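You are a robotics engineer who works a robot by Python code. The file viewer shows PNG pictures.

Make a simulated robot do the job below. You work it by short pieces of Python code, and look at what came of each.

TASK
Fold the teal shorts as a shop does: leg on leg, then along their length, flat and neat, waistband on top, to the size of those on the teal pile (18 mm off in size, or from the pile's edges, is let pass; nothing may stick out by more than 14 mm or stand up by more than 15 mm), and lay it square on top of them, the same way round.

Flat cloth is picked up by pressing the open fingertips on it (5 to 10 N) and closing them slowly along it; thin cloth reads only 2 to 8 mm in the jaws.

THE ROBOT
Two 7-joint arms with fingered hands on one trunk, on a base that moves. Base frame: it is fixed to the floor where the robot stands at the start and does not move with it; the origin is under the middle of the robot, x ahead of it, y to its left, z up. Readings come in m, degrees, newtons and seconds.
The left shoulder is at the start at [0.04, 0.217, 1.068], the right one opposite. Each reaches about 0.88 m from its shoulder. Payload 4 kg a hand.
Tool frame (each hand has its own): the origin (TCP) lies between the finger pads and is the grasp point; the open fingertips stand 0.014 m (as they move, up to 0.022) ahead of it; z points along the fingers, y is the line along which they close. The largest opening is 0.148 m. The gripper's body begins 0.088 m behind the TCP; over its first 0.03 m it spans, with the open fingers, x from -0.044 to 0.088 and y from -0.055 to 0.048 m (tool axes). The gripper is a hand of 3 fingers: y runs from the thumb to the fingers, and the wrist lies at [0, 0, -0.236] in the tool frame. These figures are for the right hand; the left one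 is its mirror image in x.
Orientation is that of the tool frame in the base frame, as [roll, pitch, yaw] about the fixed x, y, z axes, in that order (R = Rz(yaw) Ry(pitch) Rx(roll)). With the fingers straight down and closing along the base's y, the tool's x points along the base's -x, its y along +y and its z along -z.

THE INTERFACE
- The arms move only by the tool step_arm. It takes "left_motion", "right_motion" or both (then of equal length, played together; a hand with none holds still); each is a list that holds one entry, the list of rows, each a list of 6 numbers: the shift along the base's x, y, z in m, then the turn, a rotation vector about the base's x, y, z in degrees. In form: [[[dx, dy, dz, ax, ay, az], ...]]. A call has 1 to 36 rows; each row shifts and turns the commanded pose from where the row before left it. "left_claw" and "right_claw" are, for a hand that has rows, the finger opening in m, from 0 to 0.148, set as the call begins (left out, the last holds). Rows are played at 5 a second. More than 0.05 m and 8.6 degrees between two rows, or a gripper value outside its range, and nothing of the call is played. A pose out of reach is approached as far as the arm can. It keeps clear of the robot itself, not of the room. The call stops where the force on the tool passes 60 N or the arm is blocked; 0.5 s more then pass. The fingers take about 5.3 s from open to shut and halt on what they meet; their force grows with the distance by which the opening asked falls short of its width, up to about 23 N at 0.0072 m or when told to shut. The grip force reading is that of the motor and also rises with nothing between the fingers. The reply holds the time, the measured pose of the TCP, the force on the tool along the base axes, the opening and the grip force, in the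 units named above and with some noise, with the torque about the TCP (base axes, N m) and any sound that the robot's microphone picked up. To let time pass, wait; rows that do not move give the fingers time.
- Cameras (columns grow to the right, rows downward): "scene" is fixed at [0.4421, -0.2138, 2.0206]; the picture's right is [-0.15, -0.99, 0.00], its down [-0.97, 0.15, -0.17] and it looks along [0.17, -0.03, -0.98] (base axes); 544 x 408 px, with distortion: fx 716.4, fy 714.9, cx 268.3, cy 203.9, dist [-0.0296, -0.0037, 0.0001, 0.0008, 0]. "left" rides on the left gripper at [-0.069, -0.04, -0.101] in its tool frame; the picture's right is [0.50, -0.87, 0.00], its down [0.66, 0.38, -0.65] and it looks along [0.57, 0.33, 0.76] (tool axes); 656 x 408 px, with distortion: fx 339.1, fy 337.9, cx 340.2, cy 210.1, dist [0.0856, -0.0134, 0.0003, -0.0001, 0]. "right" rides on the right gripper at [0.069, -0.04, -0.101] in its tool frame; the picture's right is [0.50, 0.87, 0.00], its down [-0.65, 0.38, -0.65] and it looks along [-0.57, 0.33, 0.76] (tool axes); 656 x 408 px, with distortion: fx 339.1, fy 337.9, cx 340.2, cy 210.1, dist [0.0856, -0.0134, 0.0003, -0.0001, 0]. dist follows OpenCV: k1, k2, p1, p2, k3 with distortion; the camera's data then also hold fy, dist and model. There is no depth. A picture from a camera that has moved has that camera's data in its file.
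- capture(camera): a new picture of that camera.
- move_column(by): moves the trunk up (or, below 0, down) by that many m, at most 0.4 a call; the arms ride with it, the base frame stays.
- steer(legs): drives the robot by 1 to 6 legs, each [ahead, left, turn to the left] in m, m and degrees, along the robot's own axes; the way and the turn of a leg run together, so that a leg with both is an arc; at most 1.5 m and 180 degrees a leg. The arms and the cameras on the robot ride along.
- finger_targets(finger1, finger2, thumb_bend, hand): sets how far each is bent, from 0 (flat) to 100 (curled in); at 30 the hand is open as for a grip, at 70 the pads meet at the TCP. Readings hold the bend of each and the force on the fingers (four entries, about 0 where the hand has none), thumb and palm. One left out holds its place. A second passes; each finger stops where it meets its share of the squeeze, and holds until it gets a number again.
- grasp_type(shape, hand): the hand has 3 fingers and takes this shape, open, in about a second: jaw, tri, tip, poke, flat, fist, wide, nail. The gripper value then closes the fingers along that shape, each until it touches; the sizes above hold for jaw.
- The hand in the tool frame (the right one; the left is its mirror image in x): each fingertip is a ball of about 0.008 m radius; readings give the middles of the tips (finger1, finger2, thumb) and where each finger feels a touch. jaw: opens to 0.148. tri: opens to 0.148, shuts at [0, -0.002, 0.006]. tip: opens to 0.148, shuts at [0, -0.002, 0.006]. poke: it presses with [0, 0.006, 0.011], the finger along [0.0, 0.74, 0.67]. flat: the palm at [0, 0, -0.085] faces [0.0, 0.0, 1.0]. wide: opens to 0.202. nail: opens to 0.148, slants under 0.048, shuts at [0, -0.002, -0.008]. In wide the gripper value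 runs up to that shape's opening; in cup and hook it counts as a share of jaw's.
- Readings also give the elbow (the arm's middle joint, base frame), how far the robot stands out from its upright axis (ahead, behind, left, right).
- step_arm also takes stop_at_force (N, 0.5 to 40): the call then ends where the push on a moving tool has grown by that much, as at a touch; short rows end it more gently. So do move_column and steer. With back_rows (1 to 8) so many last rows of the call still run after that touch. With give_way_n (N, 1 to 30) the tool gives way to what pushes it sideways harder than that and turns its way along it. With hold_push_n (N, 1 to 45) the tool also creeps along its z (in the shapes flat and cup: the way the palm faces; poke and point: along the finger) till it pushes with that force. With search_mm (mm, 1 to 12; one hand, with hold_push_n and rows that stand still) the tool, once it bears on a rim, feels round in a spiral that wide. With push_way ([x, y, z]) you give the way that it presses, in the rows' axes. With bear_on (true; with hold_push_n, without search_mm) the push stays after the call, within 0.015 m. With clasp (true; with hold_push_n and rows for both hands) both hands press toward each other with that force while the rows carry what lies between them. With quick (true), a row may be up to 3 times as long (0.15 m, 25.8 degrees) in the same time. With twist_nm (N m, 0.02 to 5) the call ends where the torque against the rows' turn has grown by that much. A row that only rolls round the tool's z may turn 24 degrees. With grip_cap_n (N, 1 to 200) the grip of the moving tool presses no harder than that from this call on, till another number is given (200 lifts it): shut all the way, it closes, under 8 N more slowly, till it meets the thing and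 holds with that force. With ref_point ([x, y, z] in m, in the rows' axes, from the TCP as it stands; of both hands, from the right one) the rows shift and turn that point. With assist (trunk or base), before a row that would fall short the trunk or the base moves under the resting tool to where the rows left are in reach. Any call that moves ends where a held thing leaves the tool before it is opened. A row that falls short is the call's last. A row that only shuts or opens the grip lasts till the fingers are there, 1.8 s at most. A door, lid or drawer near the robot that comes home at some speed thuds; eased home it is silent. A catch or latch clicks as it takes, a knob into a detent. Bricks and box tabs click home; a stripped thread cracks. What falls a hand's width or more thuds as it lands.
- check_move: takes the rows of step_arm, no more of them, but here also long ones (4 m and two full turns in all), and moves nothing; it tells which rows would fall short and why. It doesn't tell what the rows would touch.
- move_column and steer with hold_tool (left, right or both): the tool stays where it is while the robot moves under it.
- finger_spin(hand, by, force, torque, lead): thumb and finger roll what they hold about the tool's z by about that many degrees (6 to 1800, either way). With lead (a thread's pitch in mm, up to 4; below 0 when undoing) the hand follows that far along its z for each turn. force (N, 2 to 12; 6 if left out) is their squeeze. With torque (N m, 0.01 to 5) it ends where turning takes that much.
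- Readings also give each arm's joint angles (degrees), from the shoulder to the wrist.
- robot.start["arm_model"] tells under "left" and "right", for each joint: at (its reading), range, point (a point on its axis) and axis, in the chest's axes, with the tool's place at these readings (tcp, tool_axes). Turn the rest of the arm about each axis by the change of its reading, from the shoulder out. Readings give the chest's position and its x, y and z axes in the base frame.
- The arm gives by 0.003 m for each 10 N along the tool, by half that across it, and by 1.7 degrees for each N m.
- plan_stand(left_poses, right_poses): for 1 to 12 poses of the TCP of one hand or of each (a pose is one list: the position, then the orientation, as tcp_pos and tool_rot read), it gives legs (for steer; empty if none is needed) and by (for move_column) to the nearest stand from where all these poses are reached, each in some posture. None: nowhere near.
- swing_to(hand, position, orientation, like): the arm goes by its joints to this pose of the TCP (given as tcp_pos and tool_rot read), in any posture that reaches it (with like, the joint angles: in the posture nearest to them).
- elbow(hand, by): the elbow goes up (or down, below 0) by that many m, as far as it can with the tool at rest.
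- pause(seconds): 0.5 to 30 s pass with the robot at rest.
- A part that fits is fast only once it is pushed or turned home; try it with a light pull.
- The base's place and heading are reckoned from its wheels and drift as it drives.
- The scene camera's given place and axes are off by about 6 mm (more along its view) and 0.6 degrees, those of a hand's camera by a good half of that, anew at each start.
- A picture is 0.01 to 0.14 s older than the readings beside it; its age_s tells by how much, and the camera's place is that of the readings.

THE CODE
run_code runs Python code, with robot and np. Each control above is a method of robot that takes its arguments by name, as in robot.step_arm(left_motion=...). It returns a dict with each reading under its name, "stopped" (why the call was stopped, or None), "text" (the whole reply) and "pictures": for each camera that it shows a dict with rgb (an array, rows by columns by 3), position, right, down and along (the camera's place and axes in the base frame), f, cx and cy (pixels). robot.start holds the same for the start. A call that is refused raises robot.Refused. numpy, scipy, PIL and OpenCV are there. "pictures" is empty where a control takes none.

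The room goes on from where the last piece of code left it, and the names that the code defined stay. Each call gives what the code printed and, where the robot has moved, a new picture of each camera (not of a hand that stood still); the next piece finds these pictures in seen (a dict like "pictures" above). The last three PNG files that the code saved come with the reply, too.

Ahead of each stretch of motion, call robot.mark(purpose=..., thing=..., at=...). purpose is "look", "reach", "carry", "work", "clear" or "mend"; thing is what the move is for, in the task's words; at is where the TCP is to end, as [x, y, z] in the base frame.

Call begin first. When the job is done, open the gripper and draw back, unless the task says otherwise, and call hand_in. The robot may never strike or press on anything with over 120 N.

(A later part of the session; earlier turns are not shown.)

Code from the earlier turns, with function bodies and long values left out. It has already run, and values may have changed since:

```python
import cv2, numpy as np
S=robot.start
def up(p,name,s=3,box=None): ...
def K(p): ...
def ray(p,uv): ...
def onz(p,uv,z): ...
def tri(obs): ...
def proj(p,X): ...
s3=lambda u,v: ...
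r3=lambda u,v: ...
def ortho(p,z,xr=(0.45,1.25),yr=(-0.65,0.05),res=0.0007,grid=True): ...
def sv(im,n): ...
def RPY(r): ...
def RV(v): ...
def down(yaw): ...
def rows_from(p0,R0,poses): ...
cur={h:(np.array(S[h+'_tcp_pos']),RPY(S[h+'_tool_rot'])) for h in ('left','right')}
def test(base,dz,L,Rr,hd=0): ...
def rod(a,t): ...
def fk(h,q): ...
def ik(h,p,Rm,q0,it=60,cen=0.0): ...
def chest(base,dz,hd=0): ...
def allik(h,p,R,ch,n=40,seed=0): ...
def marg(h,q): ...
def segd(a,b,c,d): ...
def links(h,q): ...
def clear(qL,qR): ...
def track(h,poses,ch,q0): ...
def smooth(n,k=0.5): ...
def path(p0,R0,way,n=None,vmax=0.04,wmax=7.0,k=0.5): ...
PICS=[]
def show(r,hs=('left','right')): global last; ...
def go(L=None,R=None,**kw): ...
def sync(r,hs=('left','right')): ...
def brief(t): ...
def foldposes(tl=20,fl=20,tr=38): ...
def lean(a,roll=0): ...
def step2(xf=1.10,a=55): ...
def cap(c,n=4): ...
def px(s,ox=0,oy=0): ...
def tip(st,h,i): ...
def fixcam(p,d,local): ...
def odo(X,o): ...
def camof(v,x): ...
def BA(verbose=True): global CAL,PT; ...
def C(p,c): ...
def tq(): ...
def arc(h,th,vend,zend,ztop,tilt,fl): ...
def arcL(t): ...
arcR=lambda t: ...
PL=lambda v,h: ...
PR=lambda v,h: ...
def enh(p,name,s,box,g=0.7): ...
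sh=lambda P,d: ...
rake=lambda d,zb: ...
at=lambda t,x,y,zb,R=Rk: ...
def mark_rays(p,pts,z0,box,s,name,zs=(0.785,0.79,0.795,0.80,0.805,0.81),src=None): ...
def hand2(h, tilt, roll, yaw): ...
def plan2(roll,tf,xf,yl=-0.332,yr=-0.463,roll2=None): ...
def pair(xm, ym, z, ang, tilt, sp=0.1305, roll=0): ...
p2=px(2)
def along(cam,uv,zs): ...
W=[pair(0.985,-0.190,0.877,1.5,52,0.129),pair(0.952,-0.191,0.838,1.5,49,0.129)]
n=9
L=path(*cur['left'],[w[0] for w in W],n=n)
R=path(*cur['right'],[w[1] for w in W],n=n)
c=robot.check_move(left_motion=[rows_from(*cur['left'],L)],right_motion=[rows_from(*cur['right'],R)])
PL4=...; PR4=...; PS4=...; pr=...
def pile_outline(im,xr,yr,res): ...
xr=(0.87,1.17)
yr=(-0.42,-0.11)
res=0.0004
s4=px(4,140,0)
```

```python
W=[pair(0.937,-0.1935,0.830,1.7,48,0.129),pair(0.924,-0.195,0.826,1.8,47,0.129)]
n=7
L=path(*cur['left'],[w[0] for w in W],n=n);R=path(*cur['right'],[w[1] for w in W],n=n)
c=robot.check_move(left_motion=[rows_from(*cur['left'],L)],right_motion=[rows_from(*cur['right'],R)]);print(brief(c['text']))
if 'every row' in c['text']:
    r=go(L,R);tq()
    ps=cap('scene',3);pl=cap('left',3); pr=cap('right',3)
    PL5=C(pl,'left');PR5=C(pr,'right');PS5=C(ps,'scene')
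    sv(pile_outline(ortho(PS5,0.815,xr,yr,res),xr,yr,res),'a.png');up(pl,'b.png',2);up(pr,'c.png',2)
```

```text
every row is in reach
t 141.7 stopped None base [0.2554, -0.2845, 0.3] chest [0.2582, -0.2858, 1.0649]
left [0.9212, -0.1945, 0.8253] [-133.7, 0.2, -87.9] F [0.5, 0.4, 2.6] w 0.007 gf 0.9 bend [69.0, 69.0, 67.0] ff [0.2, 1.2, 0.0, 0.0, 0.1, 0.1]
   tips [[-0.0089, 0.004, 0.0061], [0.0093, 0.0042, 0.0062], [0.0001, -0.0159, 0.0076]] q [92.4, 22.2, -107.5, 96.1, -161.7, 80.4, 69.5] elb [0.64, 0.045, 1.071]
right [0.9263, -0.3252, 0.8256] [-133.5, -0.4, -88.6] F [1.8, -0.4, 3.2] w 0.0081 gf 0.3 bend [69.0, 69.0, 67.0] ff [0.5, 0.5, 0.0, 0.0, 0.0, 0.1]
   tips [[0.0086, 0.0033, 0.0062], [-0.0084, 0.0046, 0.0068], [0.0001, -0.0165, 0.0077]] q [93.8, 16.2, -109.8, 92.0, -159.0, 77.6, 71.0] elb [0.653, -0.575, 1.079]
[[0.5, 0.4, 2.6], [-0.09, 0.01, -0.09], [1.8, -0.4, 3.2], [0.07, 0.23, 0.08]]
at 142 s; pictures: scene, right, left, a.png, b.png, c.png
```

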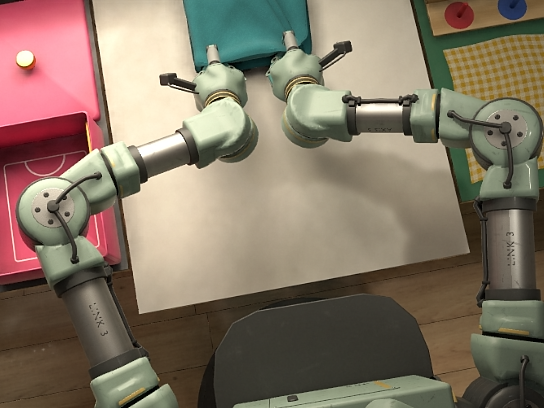

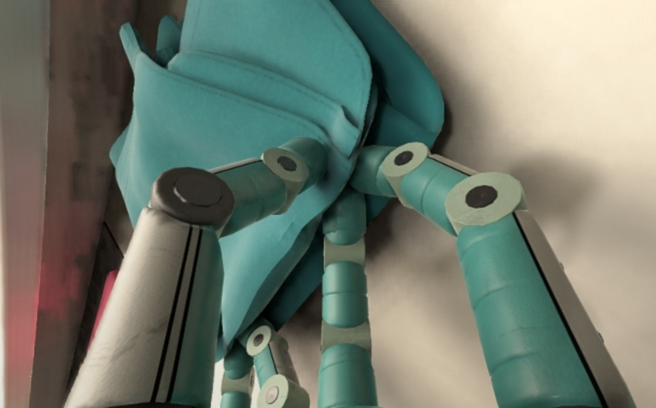

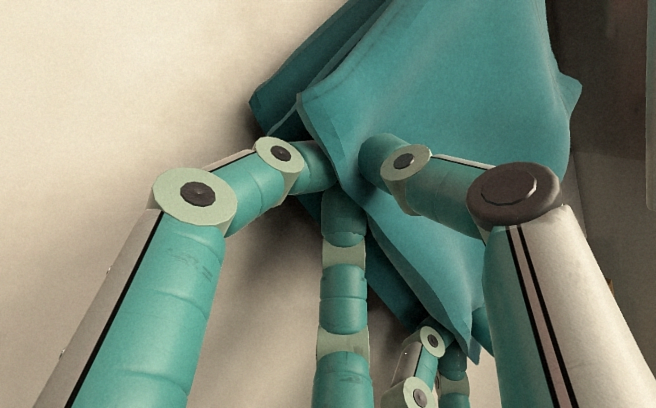

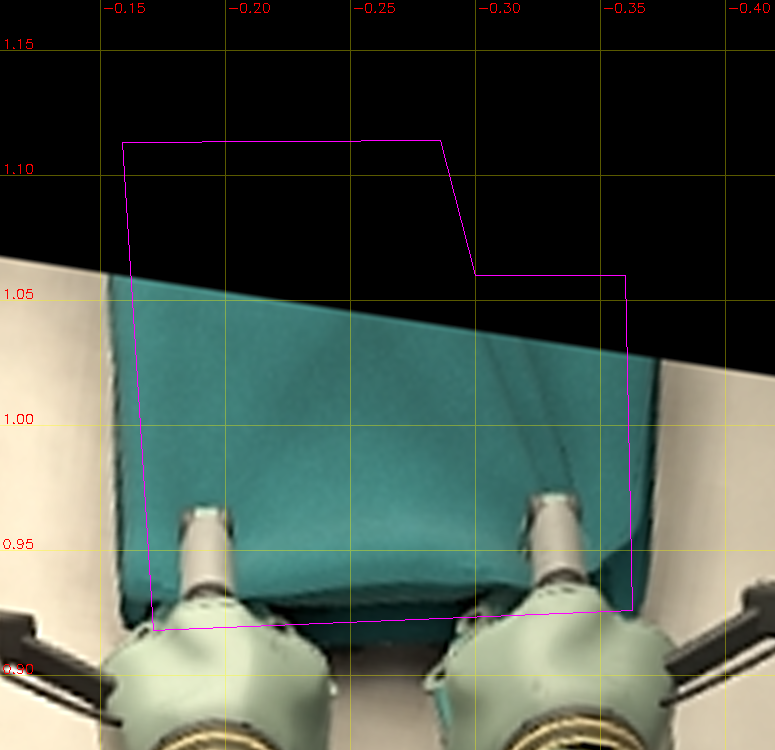

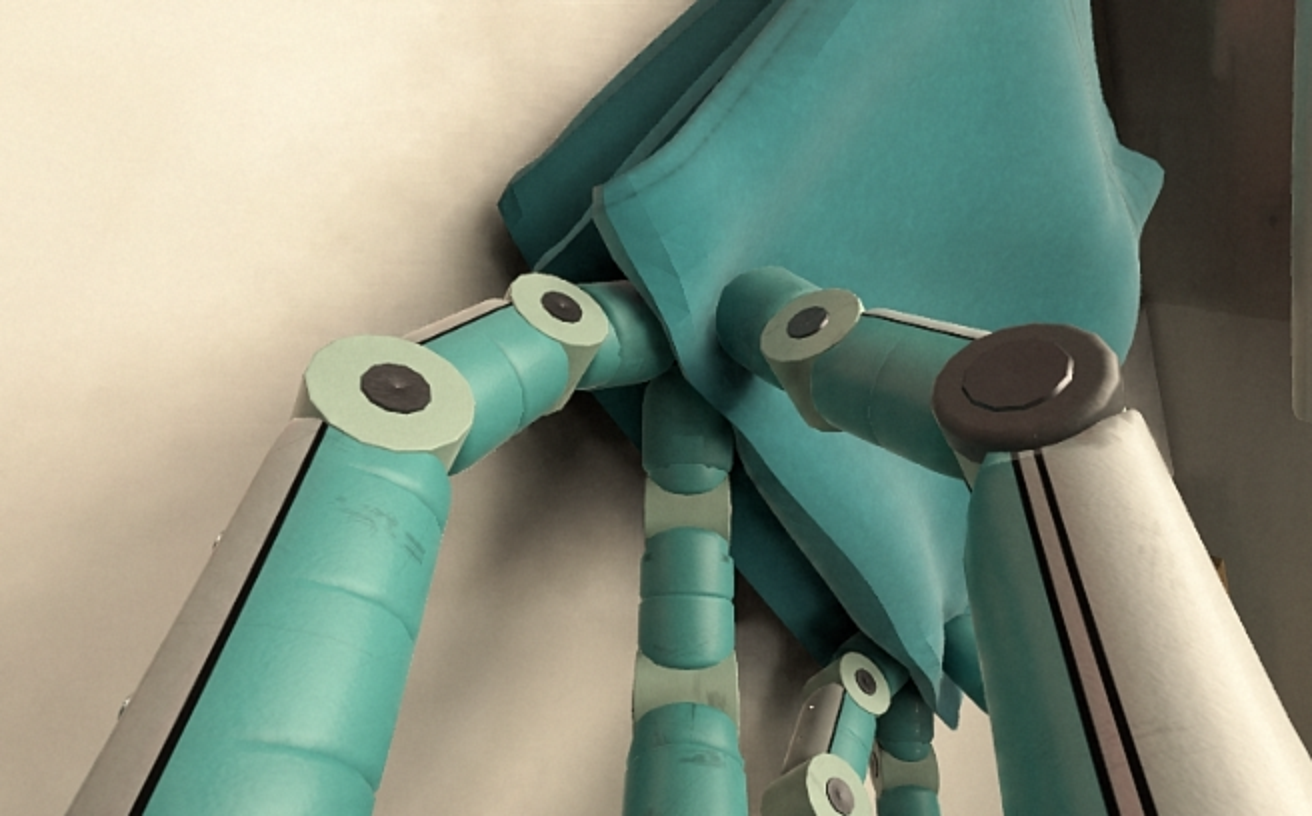

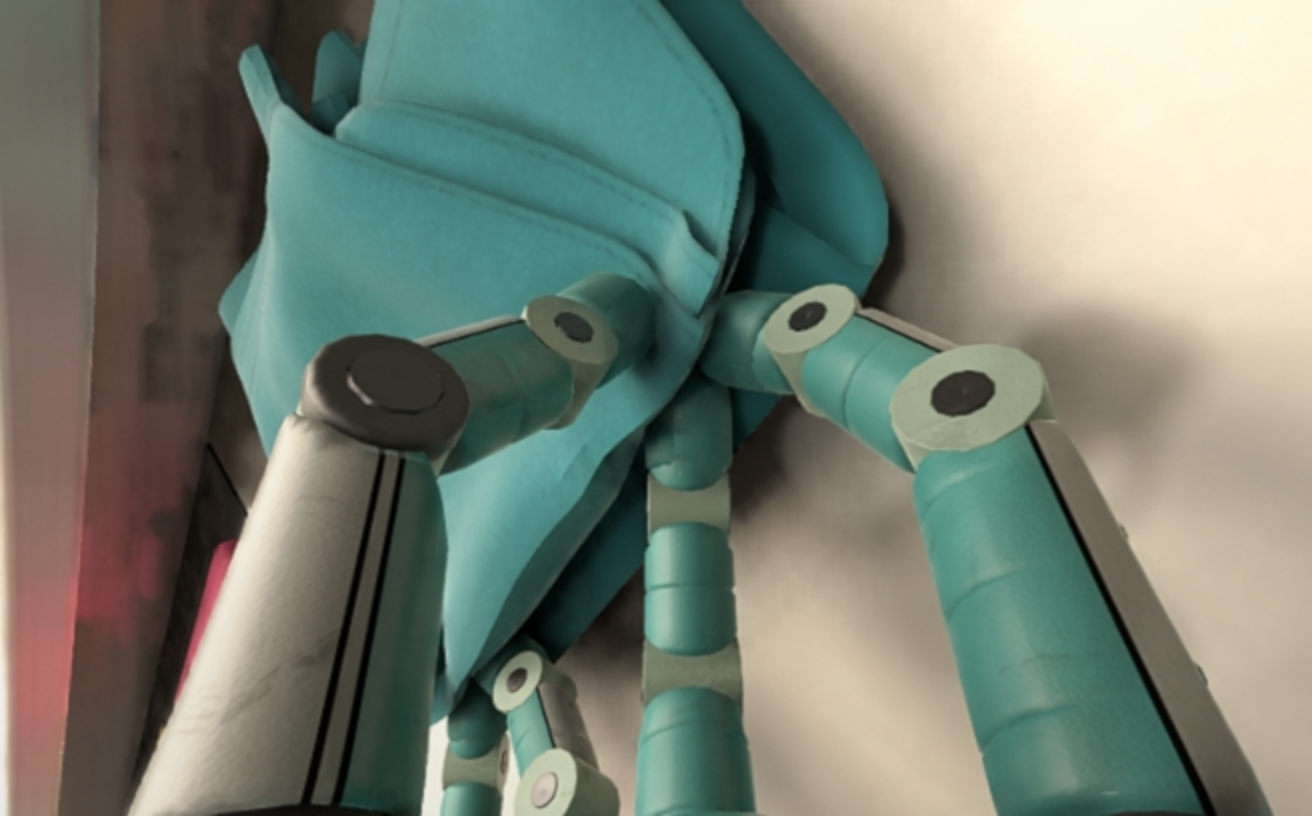

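```python
print('waistR',tri([(PL5,p2(1162,168)),(PR5,p2(250,48))]))
print('right apex top',tri([(PL5,p2(940,690)),(PR5,p2(702,320))]))
print('left apex R', tri([(PL5,p2(596,192)),(PR5,p2(436,720))]))
for h in ('left','right'):
    print(h,[tip(last,h,i).round(4) for i in range(3)])
for nm,cam,uv in (('sil',PR5,p2(280,102)),('sil2',PR5,p2(266,225)),('sil3',PR5,p2(220,303)),('Lsil2',PL5,p2(1115,143)),('Lsil3',PL5,p2(1090,5)),('lowwaistR',PR5,p2(333,32))):
    print(nm);along(cam,uv,[0.81,0.82,0.83,0.84])
sv(pile_outline(ortho(PL5,0.82,xr,yr,res),xr,yr,res),'b.png')
sv(pile_outline(ortho(PR5,0.82,xr,yr,res),xr,yr,res),'c.png')
enh(pr,'a.png',6,(90,0,230,200),g=0.8)
```

```text
waistR (array([ 1.107 , -0.2795,  0.8277]), [0.0006, 0.0006])
right apex top (array([ 0.9338, -0.3376,  0.8263]), [0.0, 0.0])
left apex R (array([ 0.9279, -0.1619,  0.8212]), [0.0008, 0.0008])
left [array([ 0.9225, -0.1855,  0.8182]), array([ 0.9231, -0.2037,  0.8179]), array([ 0.9377, -0.194 ,  0.8315])]
right [array([ 0.9287, -0.3338,  0.819 ]), array([ 0.9279, -0.3168,  0.8175]), array([ 0.9432, -0.3248,  0.8323])]
sil
   z 0.81 [ 1.1205 -0.2564  0.81  ]
   z 0.82 [ 1.1002 -0.2682  0.82  ]
   z 0.83 [ 1.0799 -0.2801  0.83  ]
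   z 0.84 [ 1.0596 -0.2919  0.84  ]
sil2
   z 0.81 [ 1.1138 -0.2097  0.81  ]
   z 0.82 [ 1.0941 -0.2255  0.82  ]
   z 0.83 [ 1.0743 -0.2414  0.83  ]
   z 0.84 [ 1.0546 -0.2572  0.84  ]
sil3
   z 0.81 [ 1.1355 -0.1487  0.81  ]
   z 0.82 [ 1.1139 -0.1697  0.82  ]
   z 0.83 [ 1.0923 -0.1908  0.83  ]
   z 0.84 [ 1.0707 -0.2119  0.84  ]
Lsil2
   z 0.81 [ 1.1211 -0.2765  0.81  ]
   z 0.82 [ 1.0985 -0.2633  0.82  ]
   z 0.83 [ 1.076  -0.2502  0.83  ]
   z 0.84 [ 1.0534 -0.237   0.84  ]
Lsil3
   z 0.81 [ 1.1159 -0.2268  0.81  ]
   z 0.82 [ 1.0938 -0.2182  0.82  ]
   z 0.83 [ 1.0717 -0.2096  0.83  ]
   z 0.84 [ 1.0496 -0.201   0.84  ]
lowwaistR
   z 0.81 [ 1.0991 -0.2944  0.81  ]
   z 0.82 [ 1.0806 -0.303   0.82  ]
   z 0.83 [ 1.0621 -0.3116  0.83  ]
   z 0.84 [ 1.0437 -0.3201  0.84  ]
at 142 s; pictures: b.png, c.png, a.png
```

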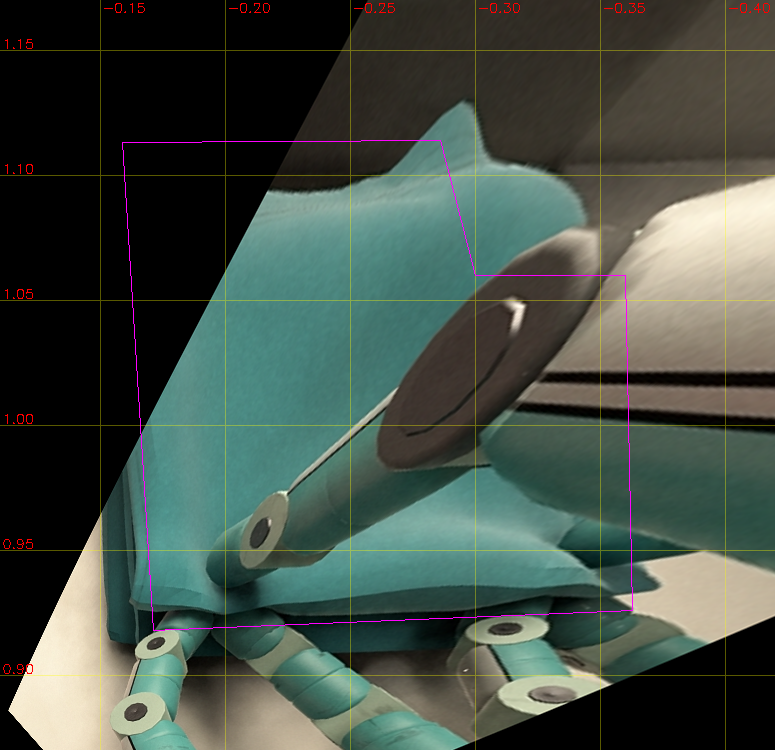

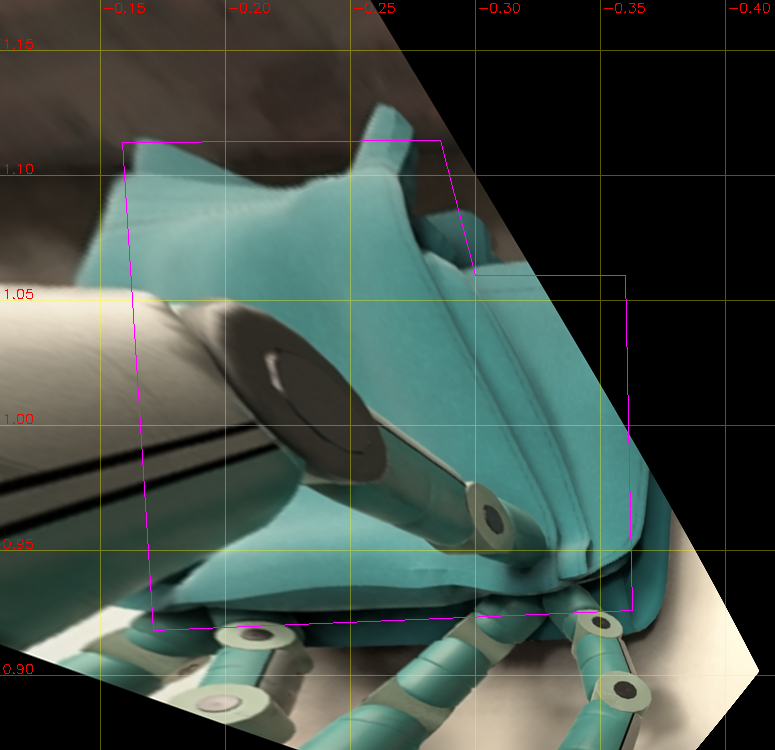

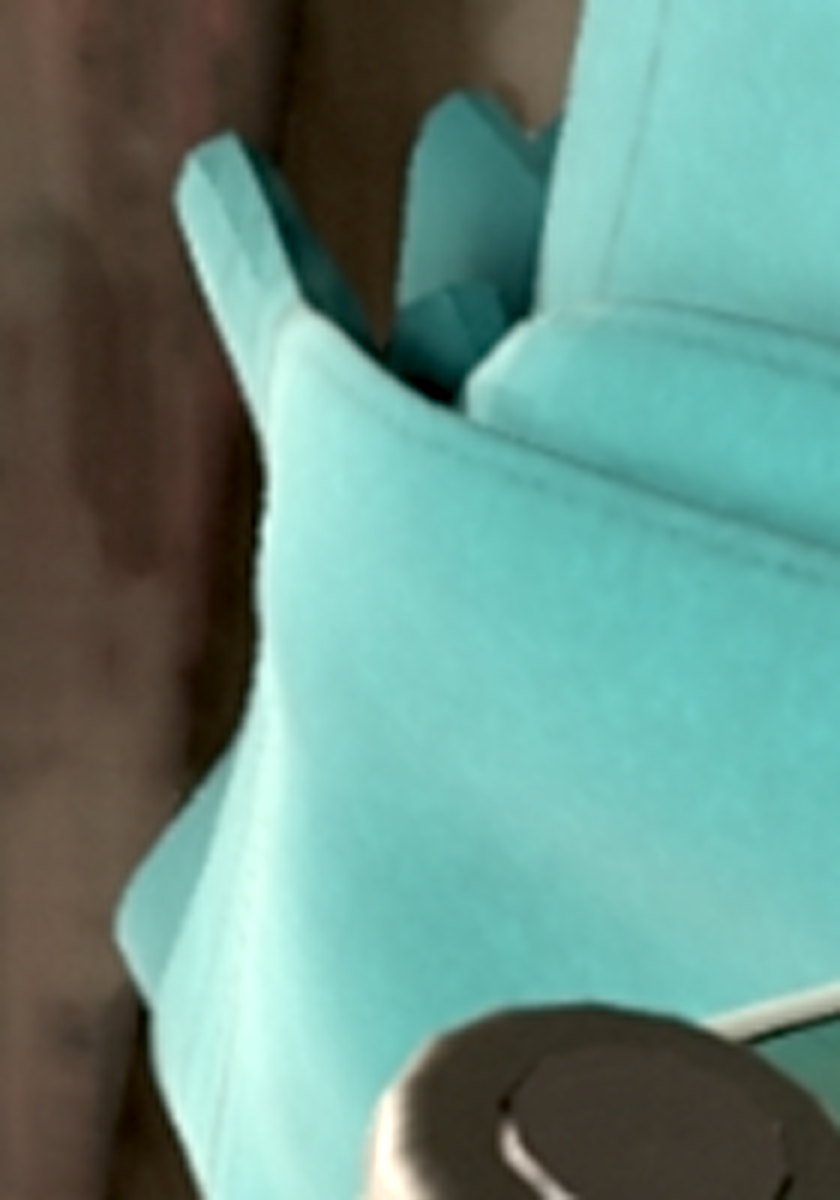

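```python
robot.mark(purpose='clear',thing='teal shorts',at=[0.885,-0.185,0.92])
r=robot.finger_targets(thumb_bend=48,hand='left');show(r,('left',))
r=robot.finger_targets(thumb_bend=48,hand='right');show(r,('right',))
pl=cap('left',3); pr=cap('right',3)
up(pl,'b.png',2);up(pr,'c.png',2)
```

```text
t 143.2 stopped None base [0.2554, -0.2845, 0.3] chest [0.2576, -0.2856, 1.0649]
left [0.9208, -0.1937, 0.8253] [-133.8, 0.2, -87.9] F [-1.3, 1.3, 3.2] w 0.04 gf 1.4 bend [69.0, 68.0, 48.0] ff [0.4, 2.2, 0.0, 0.0, 0.1, 0.1]
   tips [[-0.0094, 0.0051, 0.0061], [0.0096, 0.004, 0.0073], [0.001, -0.0494, 0.0055]] q [92.4, 22.3, -107.5, 96.0, -161.6, 80.4, 69.4] elb [0.639, 0.045, 1.071]
t 144.6 stopped None base [0.2554, -0.2845, 0.3] chest [0.2576, -0.2857, 1.0649]
right [0.9255, -0.3247, 0.826] [-133.6, -0.4, -88.5] F [0.1, -0.1, 2.8] w 0.0377 gf 0.3 bend [70.0, 69.0, 48.0] ff [0.0, 1.5, 0.0, 0.0, 0.1, 0.0]
   tips [[0.0075, 0.0029, 0.0061], [-0.0098, 0.0058, 0.0054], [0.0001, -0.049, 0.0057]] q [93.8, 16.2, -109.7, 92.0, -158.8, 77.6, 70.9] elb [0.653, -0.575, 1.079]
at 145 s; pictures: scene, right, left, b.png, c.png
```

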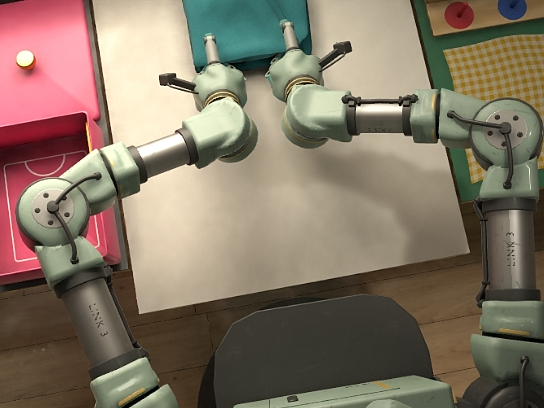

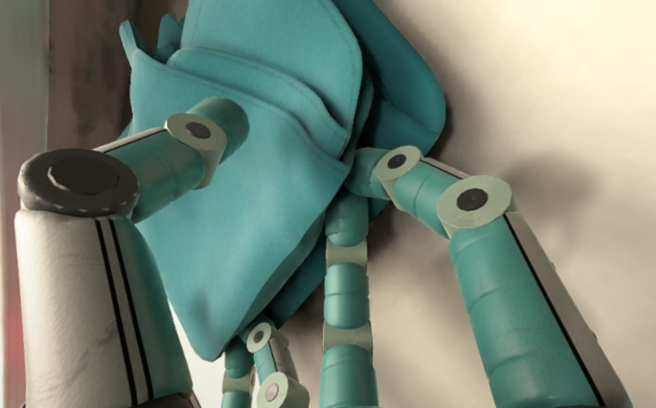

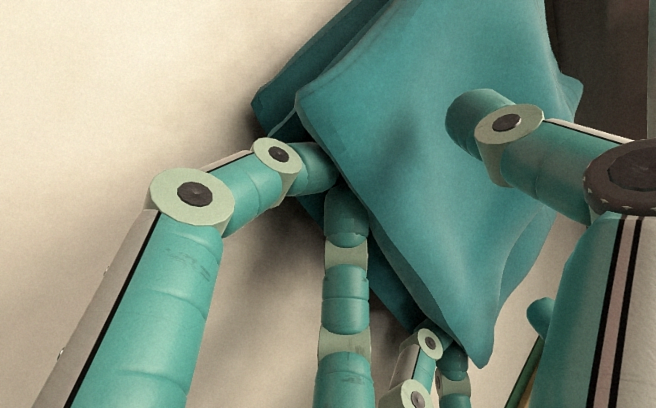

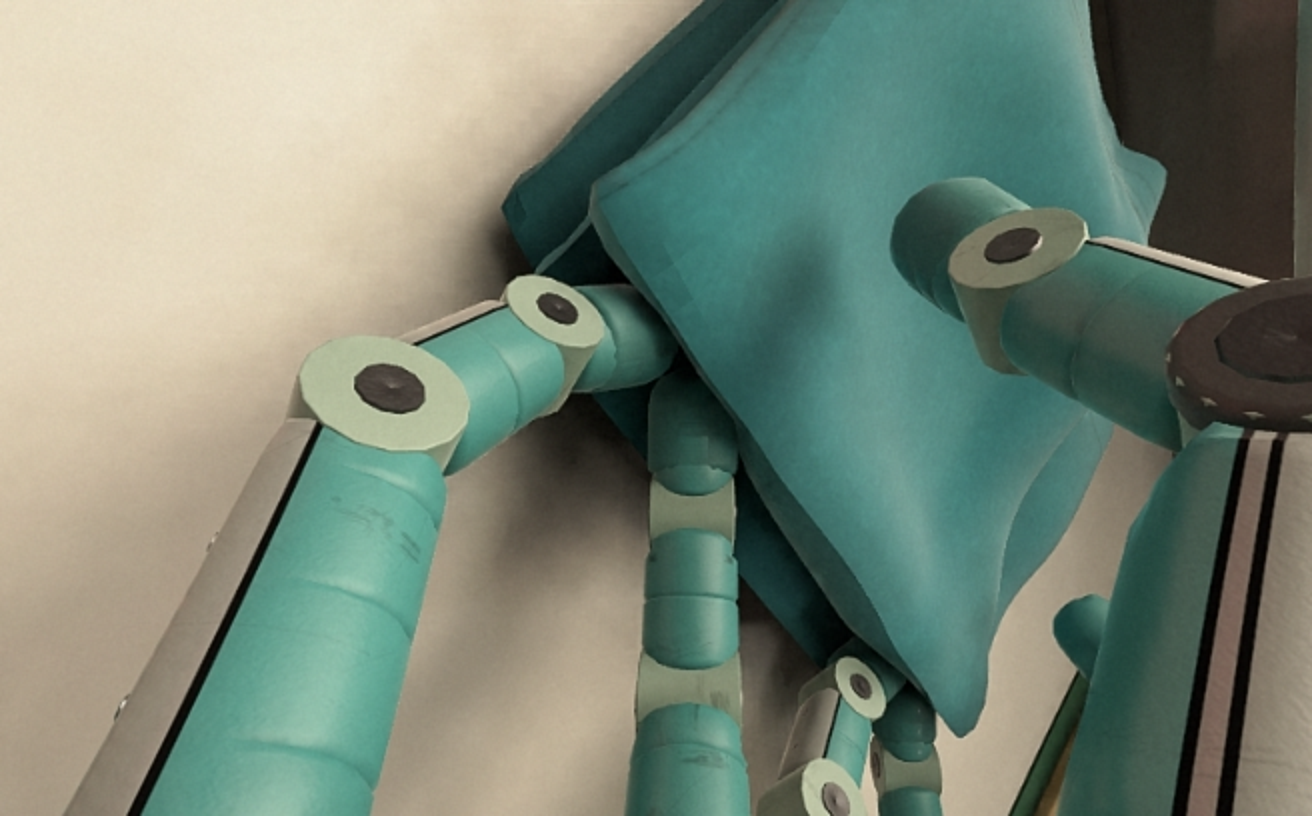

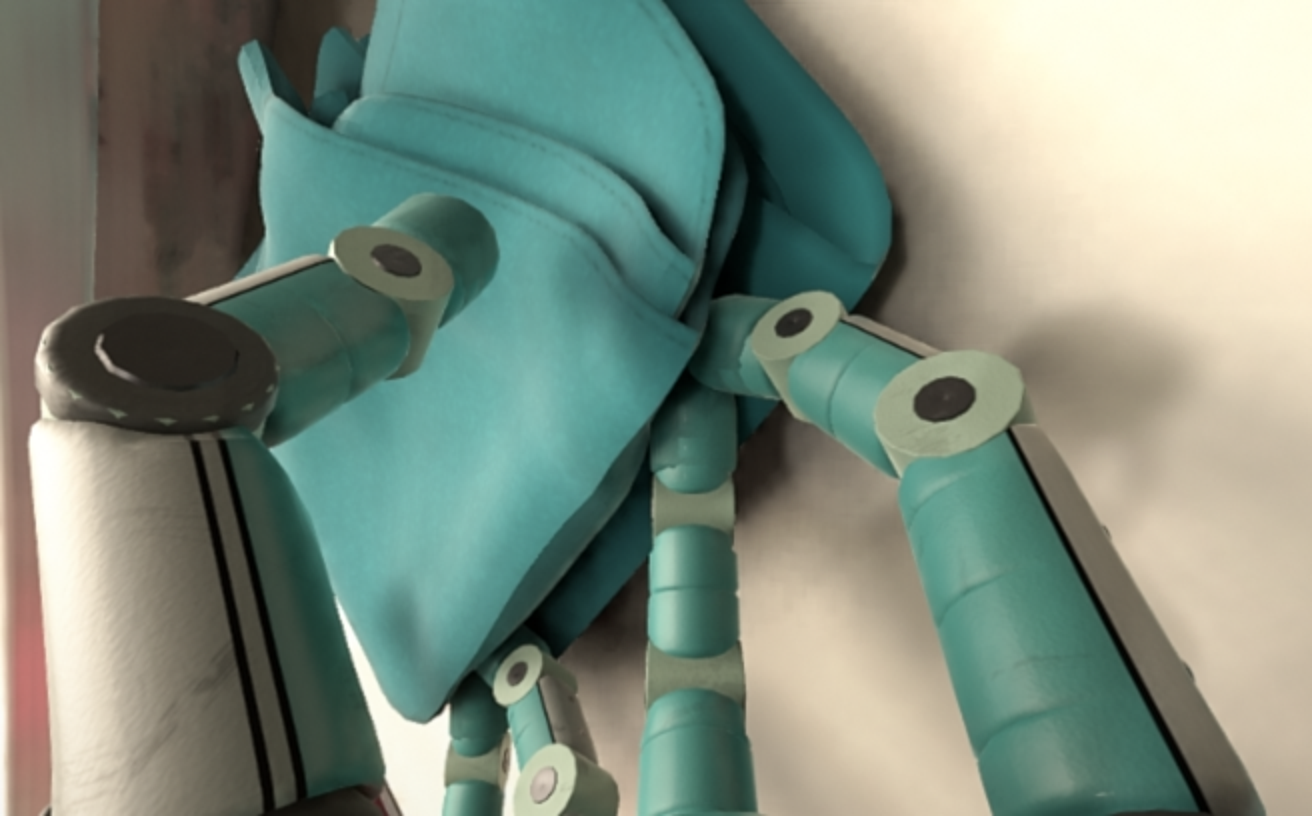

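```python
W=[pair(0.912,-0.195,0.831,1.8,47,0.129),pair(0.893,-0.194,0.842,1.8,47,0.131),pair(0.888,-0.188,0.88,1.6,47,0.143),pair(0.90,-0.18,0.925,1.5,47,0.16)]
n=12
L=path(*cur['left'],[w[0] for w in W],n=n);R=path(*cur['right'],[w[1] for w in W],n=n)
c=robot.check_move(left_motion=[rows_from(*cur['left'],L)],right_motion=[rows_from(*cur['right'],R)]);print(brief(c['text']))
if 'every row' in c['text']:
    r=go(L,R);tq()
    ps=cap('scene',3);pl=cap('left',4); pr=cap('right',4)
    PL6=C(pl,'left');PR6=C(pr,'right');PS6=C(ps,'scene')
    up(ps,'a.png',4,(140,0,380,140));up(pl,'b.png',2);up(pr,'c.png',2)
```

```text
every row is in reach
t 147.7 stopped None base [0.2554, -0.2845, 0.3] chest [0.2579, -0.2858, 1.0671]
left [0.8969, -0.1788, 0.9235] [-133.8, 0.2, -87.9] F [-1.2, 0.6, 0.3] w 0.0396 gf 0.0 bend [69.0, 69.0, 48.0] ff [0.0, 0.1, 0.0, 0.0, 0.1, 0.1]
   tips [[-0.0094, 0.0051, 0.0061], [0.0082, 0.005, 0.0055], [0.001, -0.0494, 0.0055]] q [103.5, 26.7, -104.9, 104.6, -153.3, 86.8, 64.0] elb [0.622, 0.071, 1.139]
right [0.9022, -0.3412, 0.9242] [-133.6, -0.4, -88.6] F [0.1, -0.2, 0.7] w 0.0392 gf 0.0 bend [69.0, 69.0, 48.0] ff [0.0, 0.0, 0.0, 0.1, 0.1, 0.1]
   tips [[0.0078, 0.005, 0.0058], [-0.0098, 0.0058, 0.0054], [0.0001, -0.049, 0.0057]] q [104.3, 20.8, -106.2, 100.9, -151.3, 84.3, 65.3] elb [0.637, -0.603, 1.147]
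[[-1.2, 0.6, 0.3], [-0.1, -0.09, -0.13], [0.1, -0.2, 0.7], [0.02, 0.1, 0.04]]
at 148 s; pictures: scene, right, left, a.png, b.png, c.png
```

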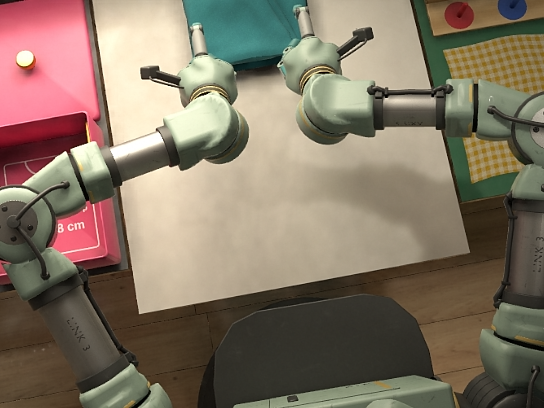

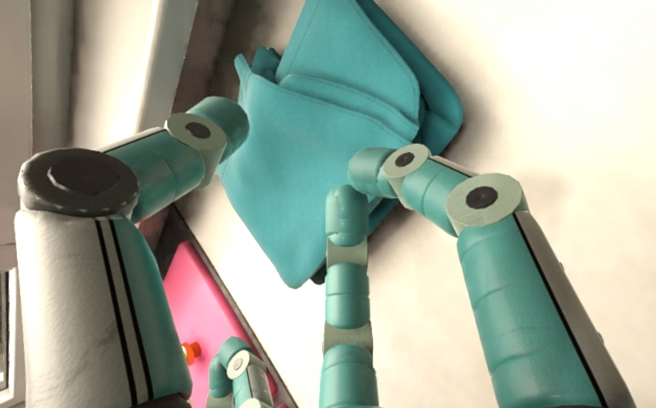

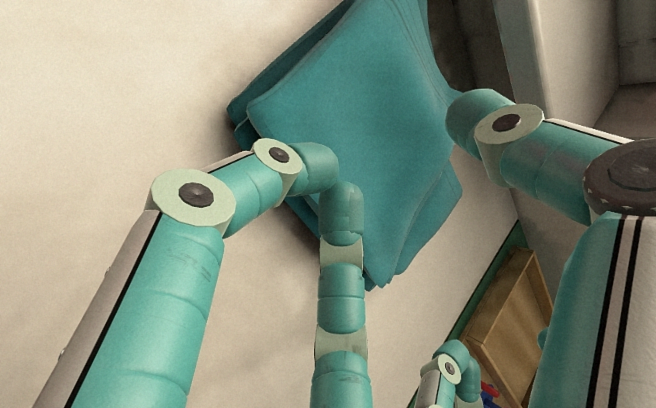

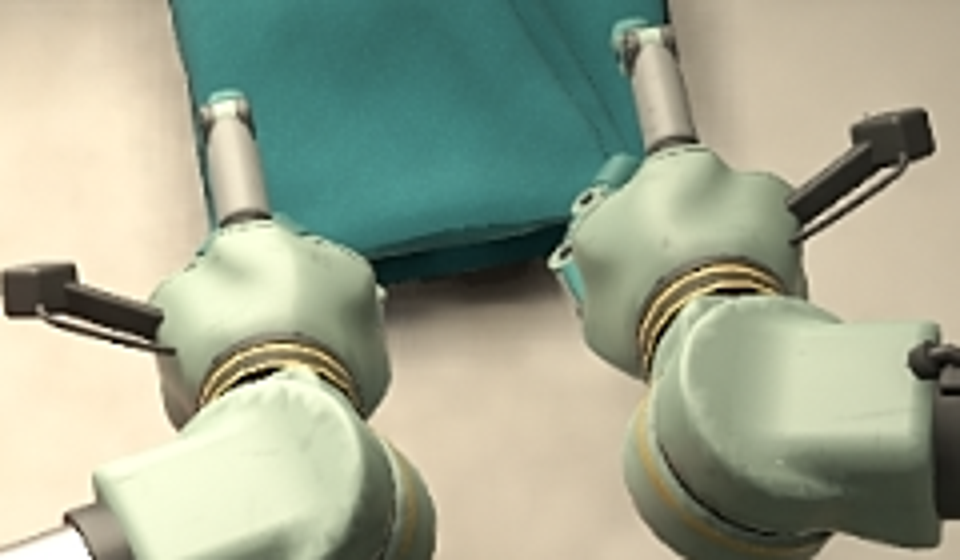

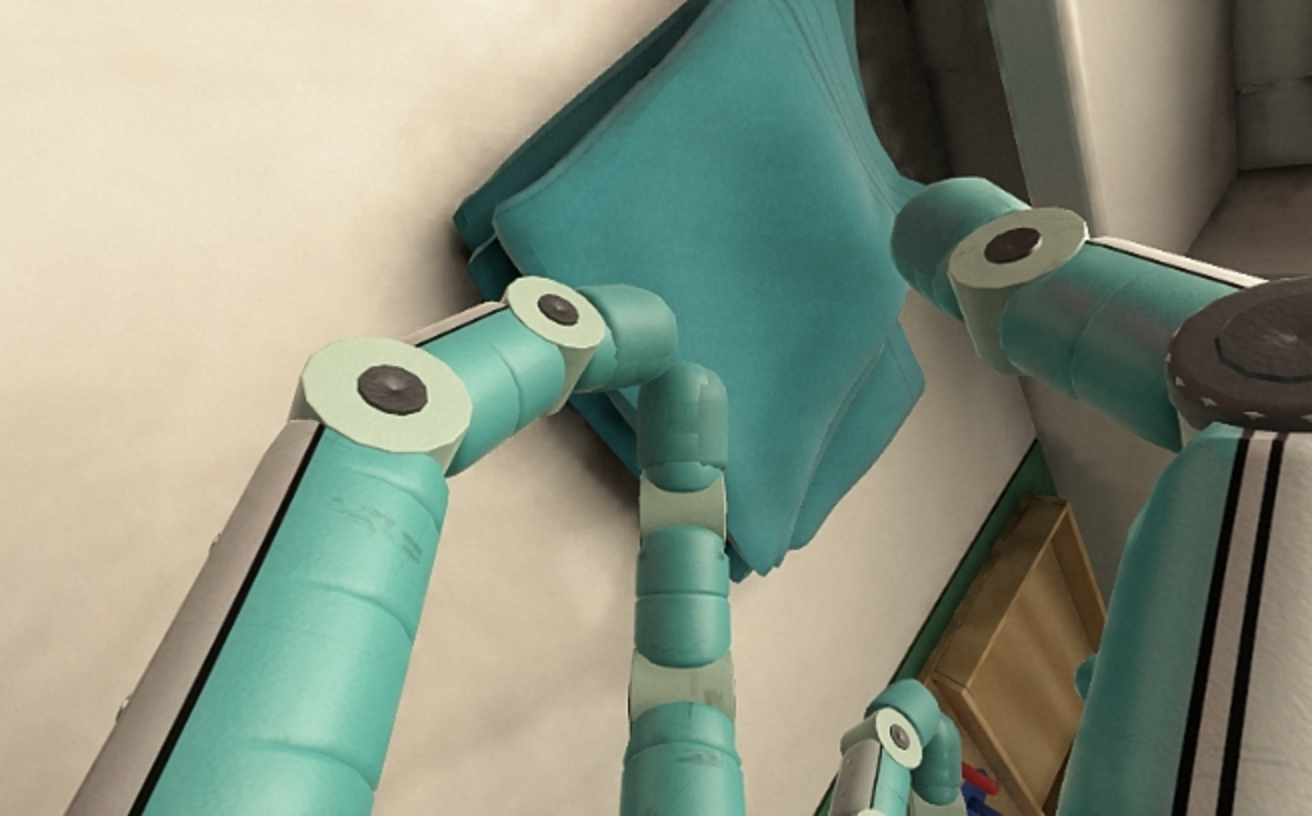

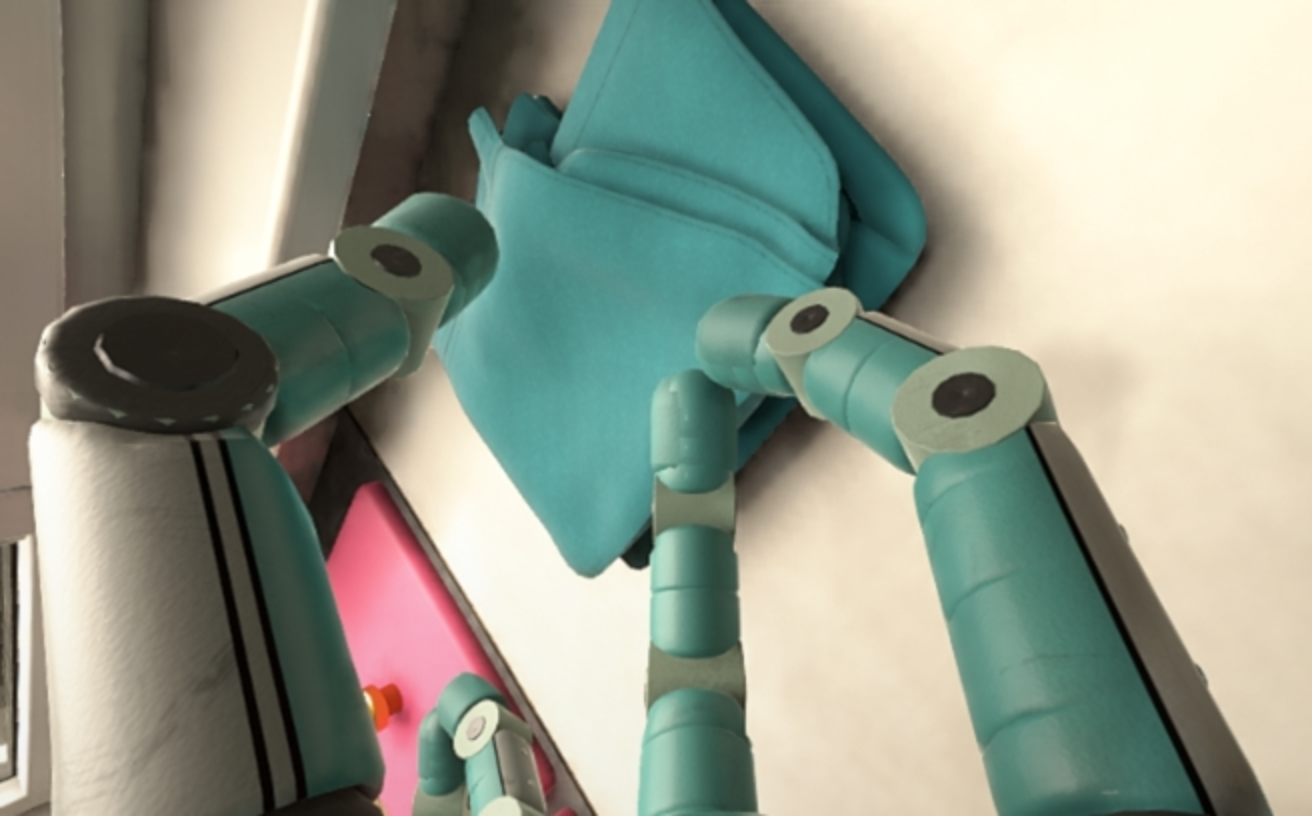

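```python
def oe(cam,z,g=0.7):
    im=ortho(cam,z,xr,yr,res,grid=False).astype(float)/255
    m=im[...,1][(im[...,1]>0.05)&(im[...,0]<0.6*im[...,1])]
    lo,hi=np.percentile(m,[3,99]);im=((im-lo*0.5)/(hi*1.1-lo*0.5)).clip(0,1)
    im=(im*255).astype(np.uint8).copy()
    ov=im.copy()
    for x in np.arange(np.ceil(xr[0]/0.05)*0.05,xr[1],0.05):
        r_=int(round((xr[1]-x)/res));cv2.line(ov,(0,r_),(im.shape[1],r_),(255,255,0),1);cv2.putText(im,'%.2f'%x,(2,r_-2),0,0.45,(255,0,0),1)
    for y in np.arange(np.ceil(yr[0]/0.05)*0.05,yr[1],0.05):
        c_=int(round((yr[1]-y)/res));cv2.line(ov,(c_,0),(c_,im.shape[0]),(255,255,0),1);cv2.putText(im,'%.2f'%y,(c_+2,12),0,0.45,(255,0,0),1)
    return pile_outline(cv2.addWeighted(ov,0.25,im,0.75,0),xr,yr,res)
sv(oe(PS6,0.82),'a.png');sv(oe(PL6,0.82),'b.png');sv(oe(PR6,0.82),'c.png')
print(len(PICS),[ (i,list(p.keys())) for i,p in PICS[-4:]])
```

```text
0 []
at 148 s; pictures: a.png, b.png, c.png
```

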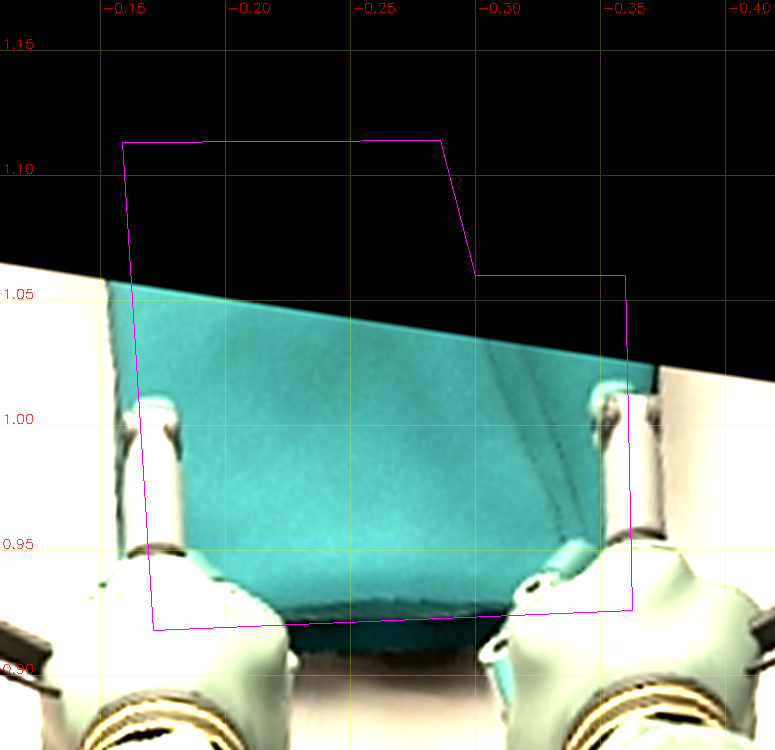

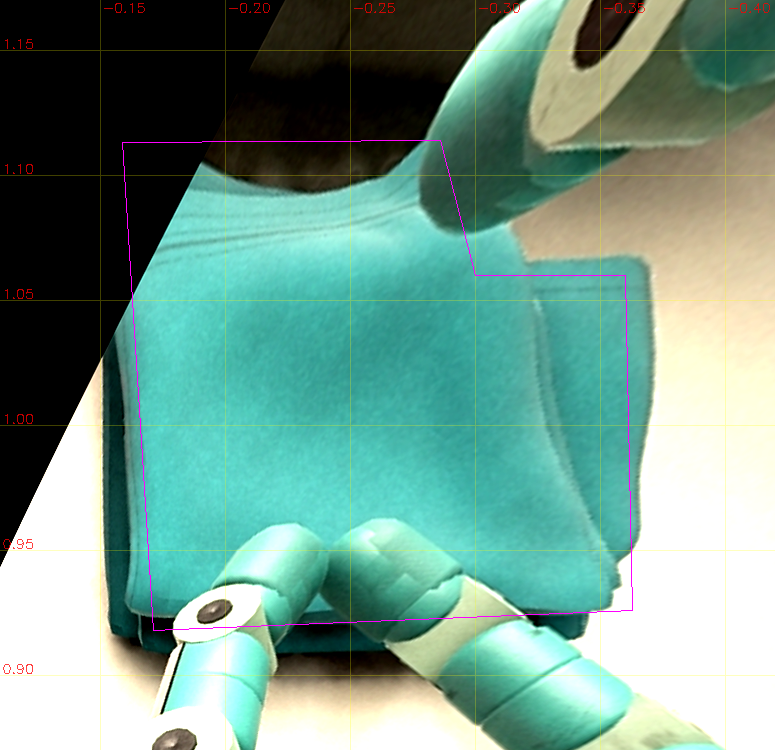

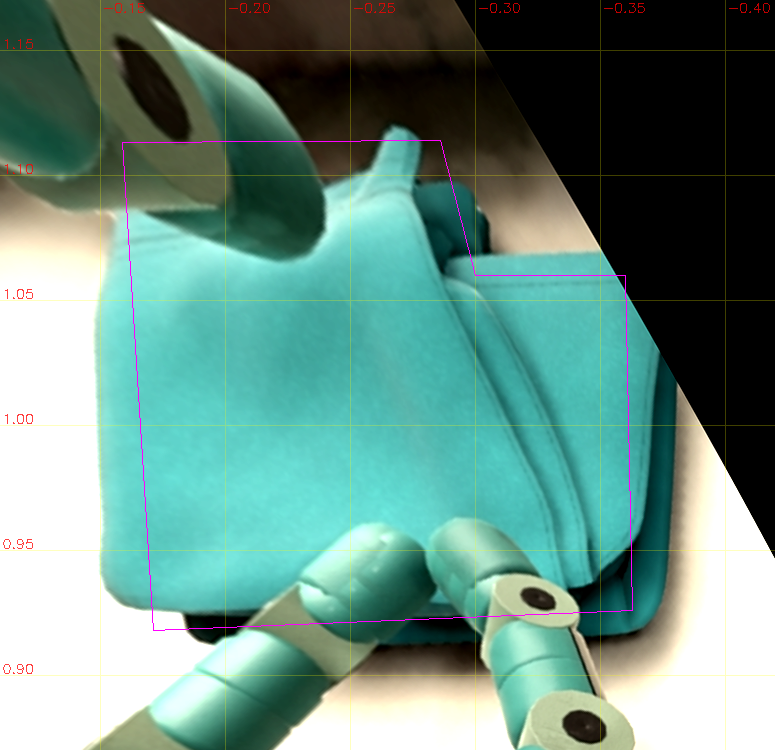

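```python
def vcam(h,p,Rm):
    base=PL6 if h=='left' else PR6
    st=st6
    p0=np.array(st[h+'_tcp_pos']);R0=RPY(st[h+'_tool_rot']);D=Rm*R0.inv()
    c=dict(base);c['position']=np.array(p)+D.apply(np.array(base['position'])-p0)
    for k in('right','down','along'):c[k]=D.apply(base[k])
    return c
st6=dict(last)
print(S['left_grip_width'],S['right_grip_width'])
G=np.array([(0.925,-0.162,0.82),(1.07,-0.157,0.825),(1.11,-0.162,0.815),(1.11,-0.22,0.81),(1.107,-0.28,0.825),(1.07,-0.29,0.825),(1.068,-0.365,0.815),(0.93,-0.35,0.82),(0.925,-0.162,0.82)])
def prev(h,p,Rm,bg):
    c=vcam(h,p,Rm);im=bg.copy();uv=proj(c,G).round().astype(np.int32)
    cv2.polylines(im,[uv],False,(255,0,255),1);cv2.polylines(im,[uv[1:6]],False,(255,0,0),2)
    cv2.putText(im,str(np.round(c['position'],3)),(5,15),0,0.5,(0,0,255),1)
    return im
ims=[]
for (x,z,t,dy,yaw) in ((1.05,0.92,55,0.0,0),(1.07,0.90,55,0.03,15),(1.06,0.87,55,0.05,30)):
    a=prev('left',[x,-0.17+dy,z],hand2('left',t,0,-yaw),S['pictures']['left']['rgb'].astype(np.uint8))
    b=prev('right',[x,-0.30-dy,z],hand2('right',t,0,yaw),S['pictures']['right']['rgb'].astype(np.uint8))
    ims.append(np.hstack([a,b]))
sv(np.vstack(ims),'a.png')
```

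```text
0.148 0.148
at 148 s; pictures: a.png
```

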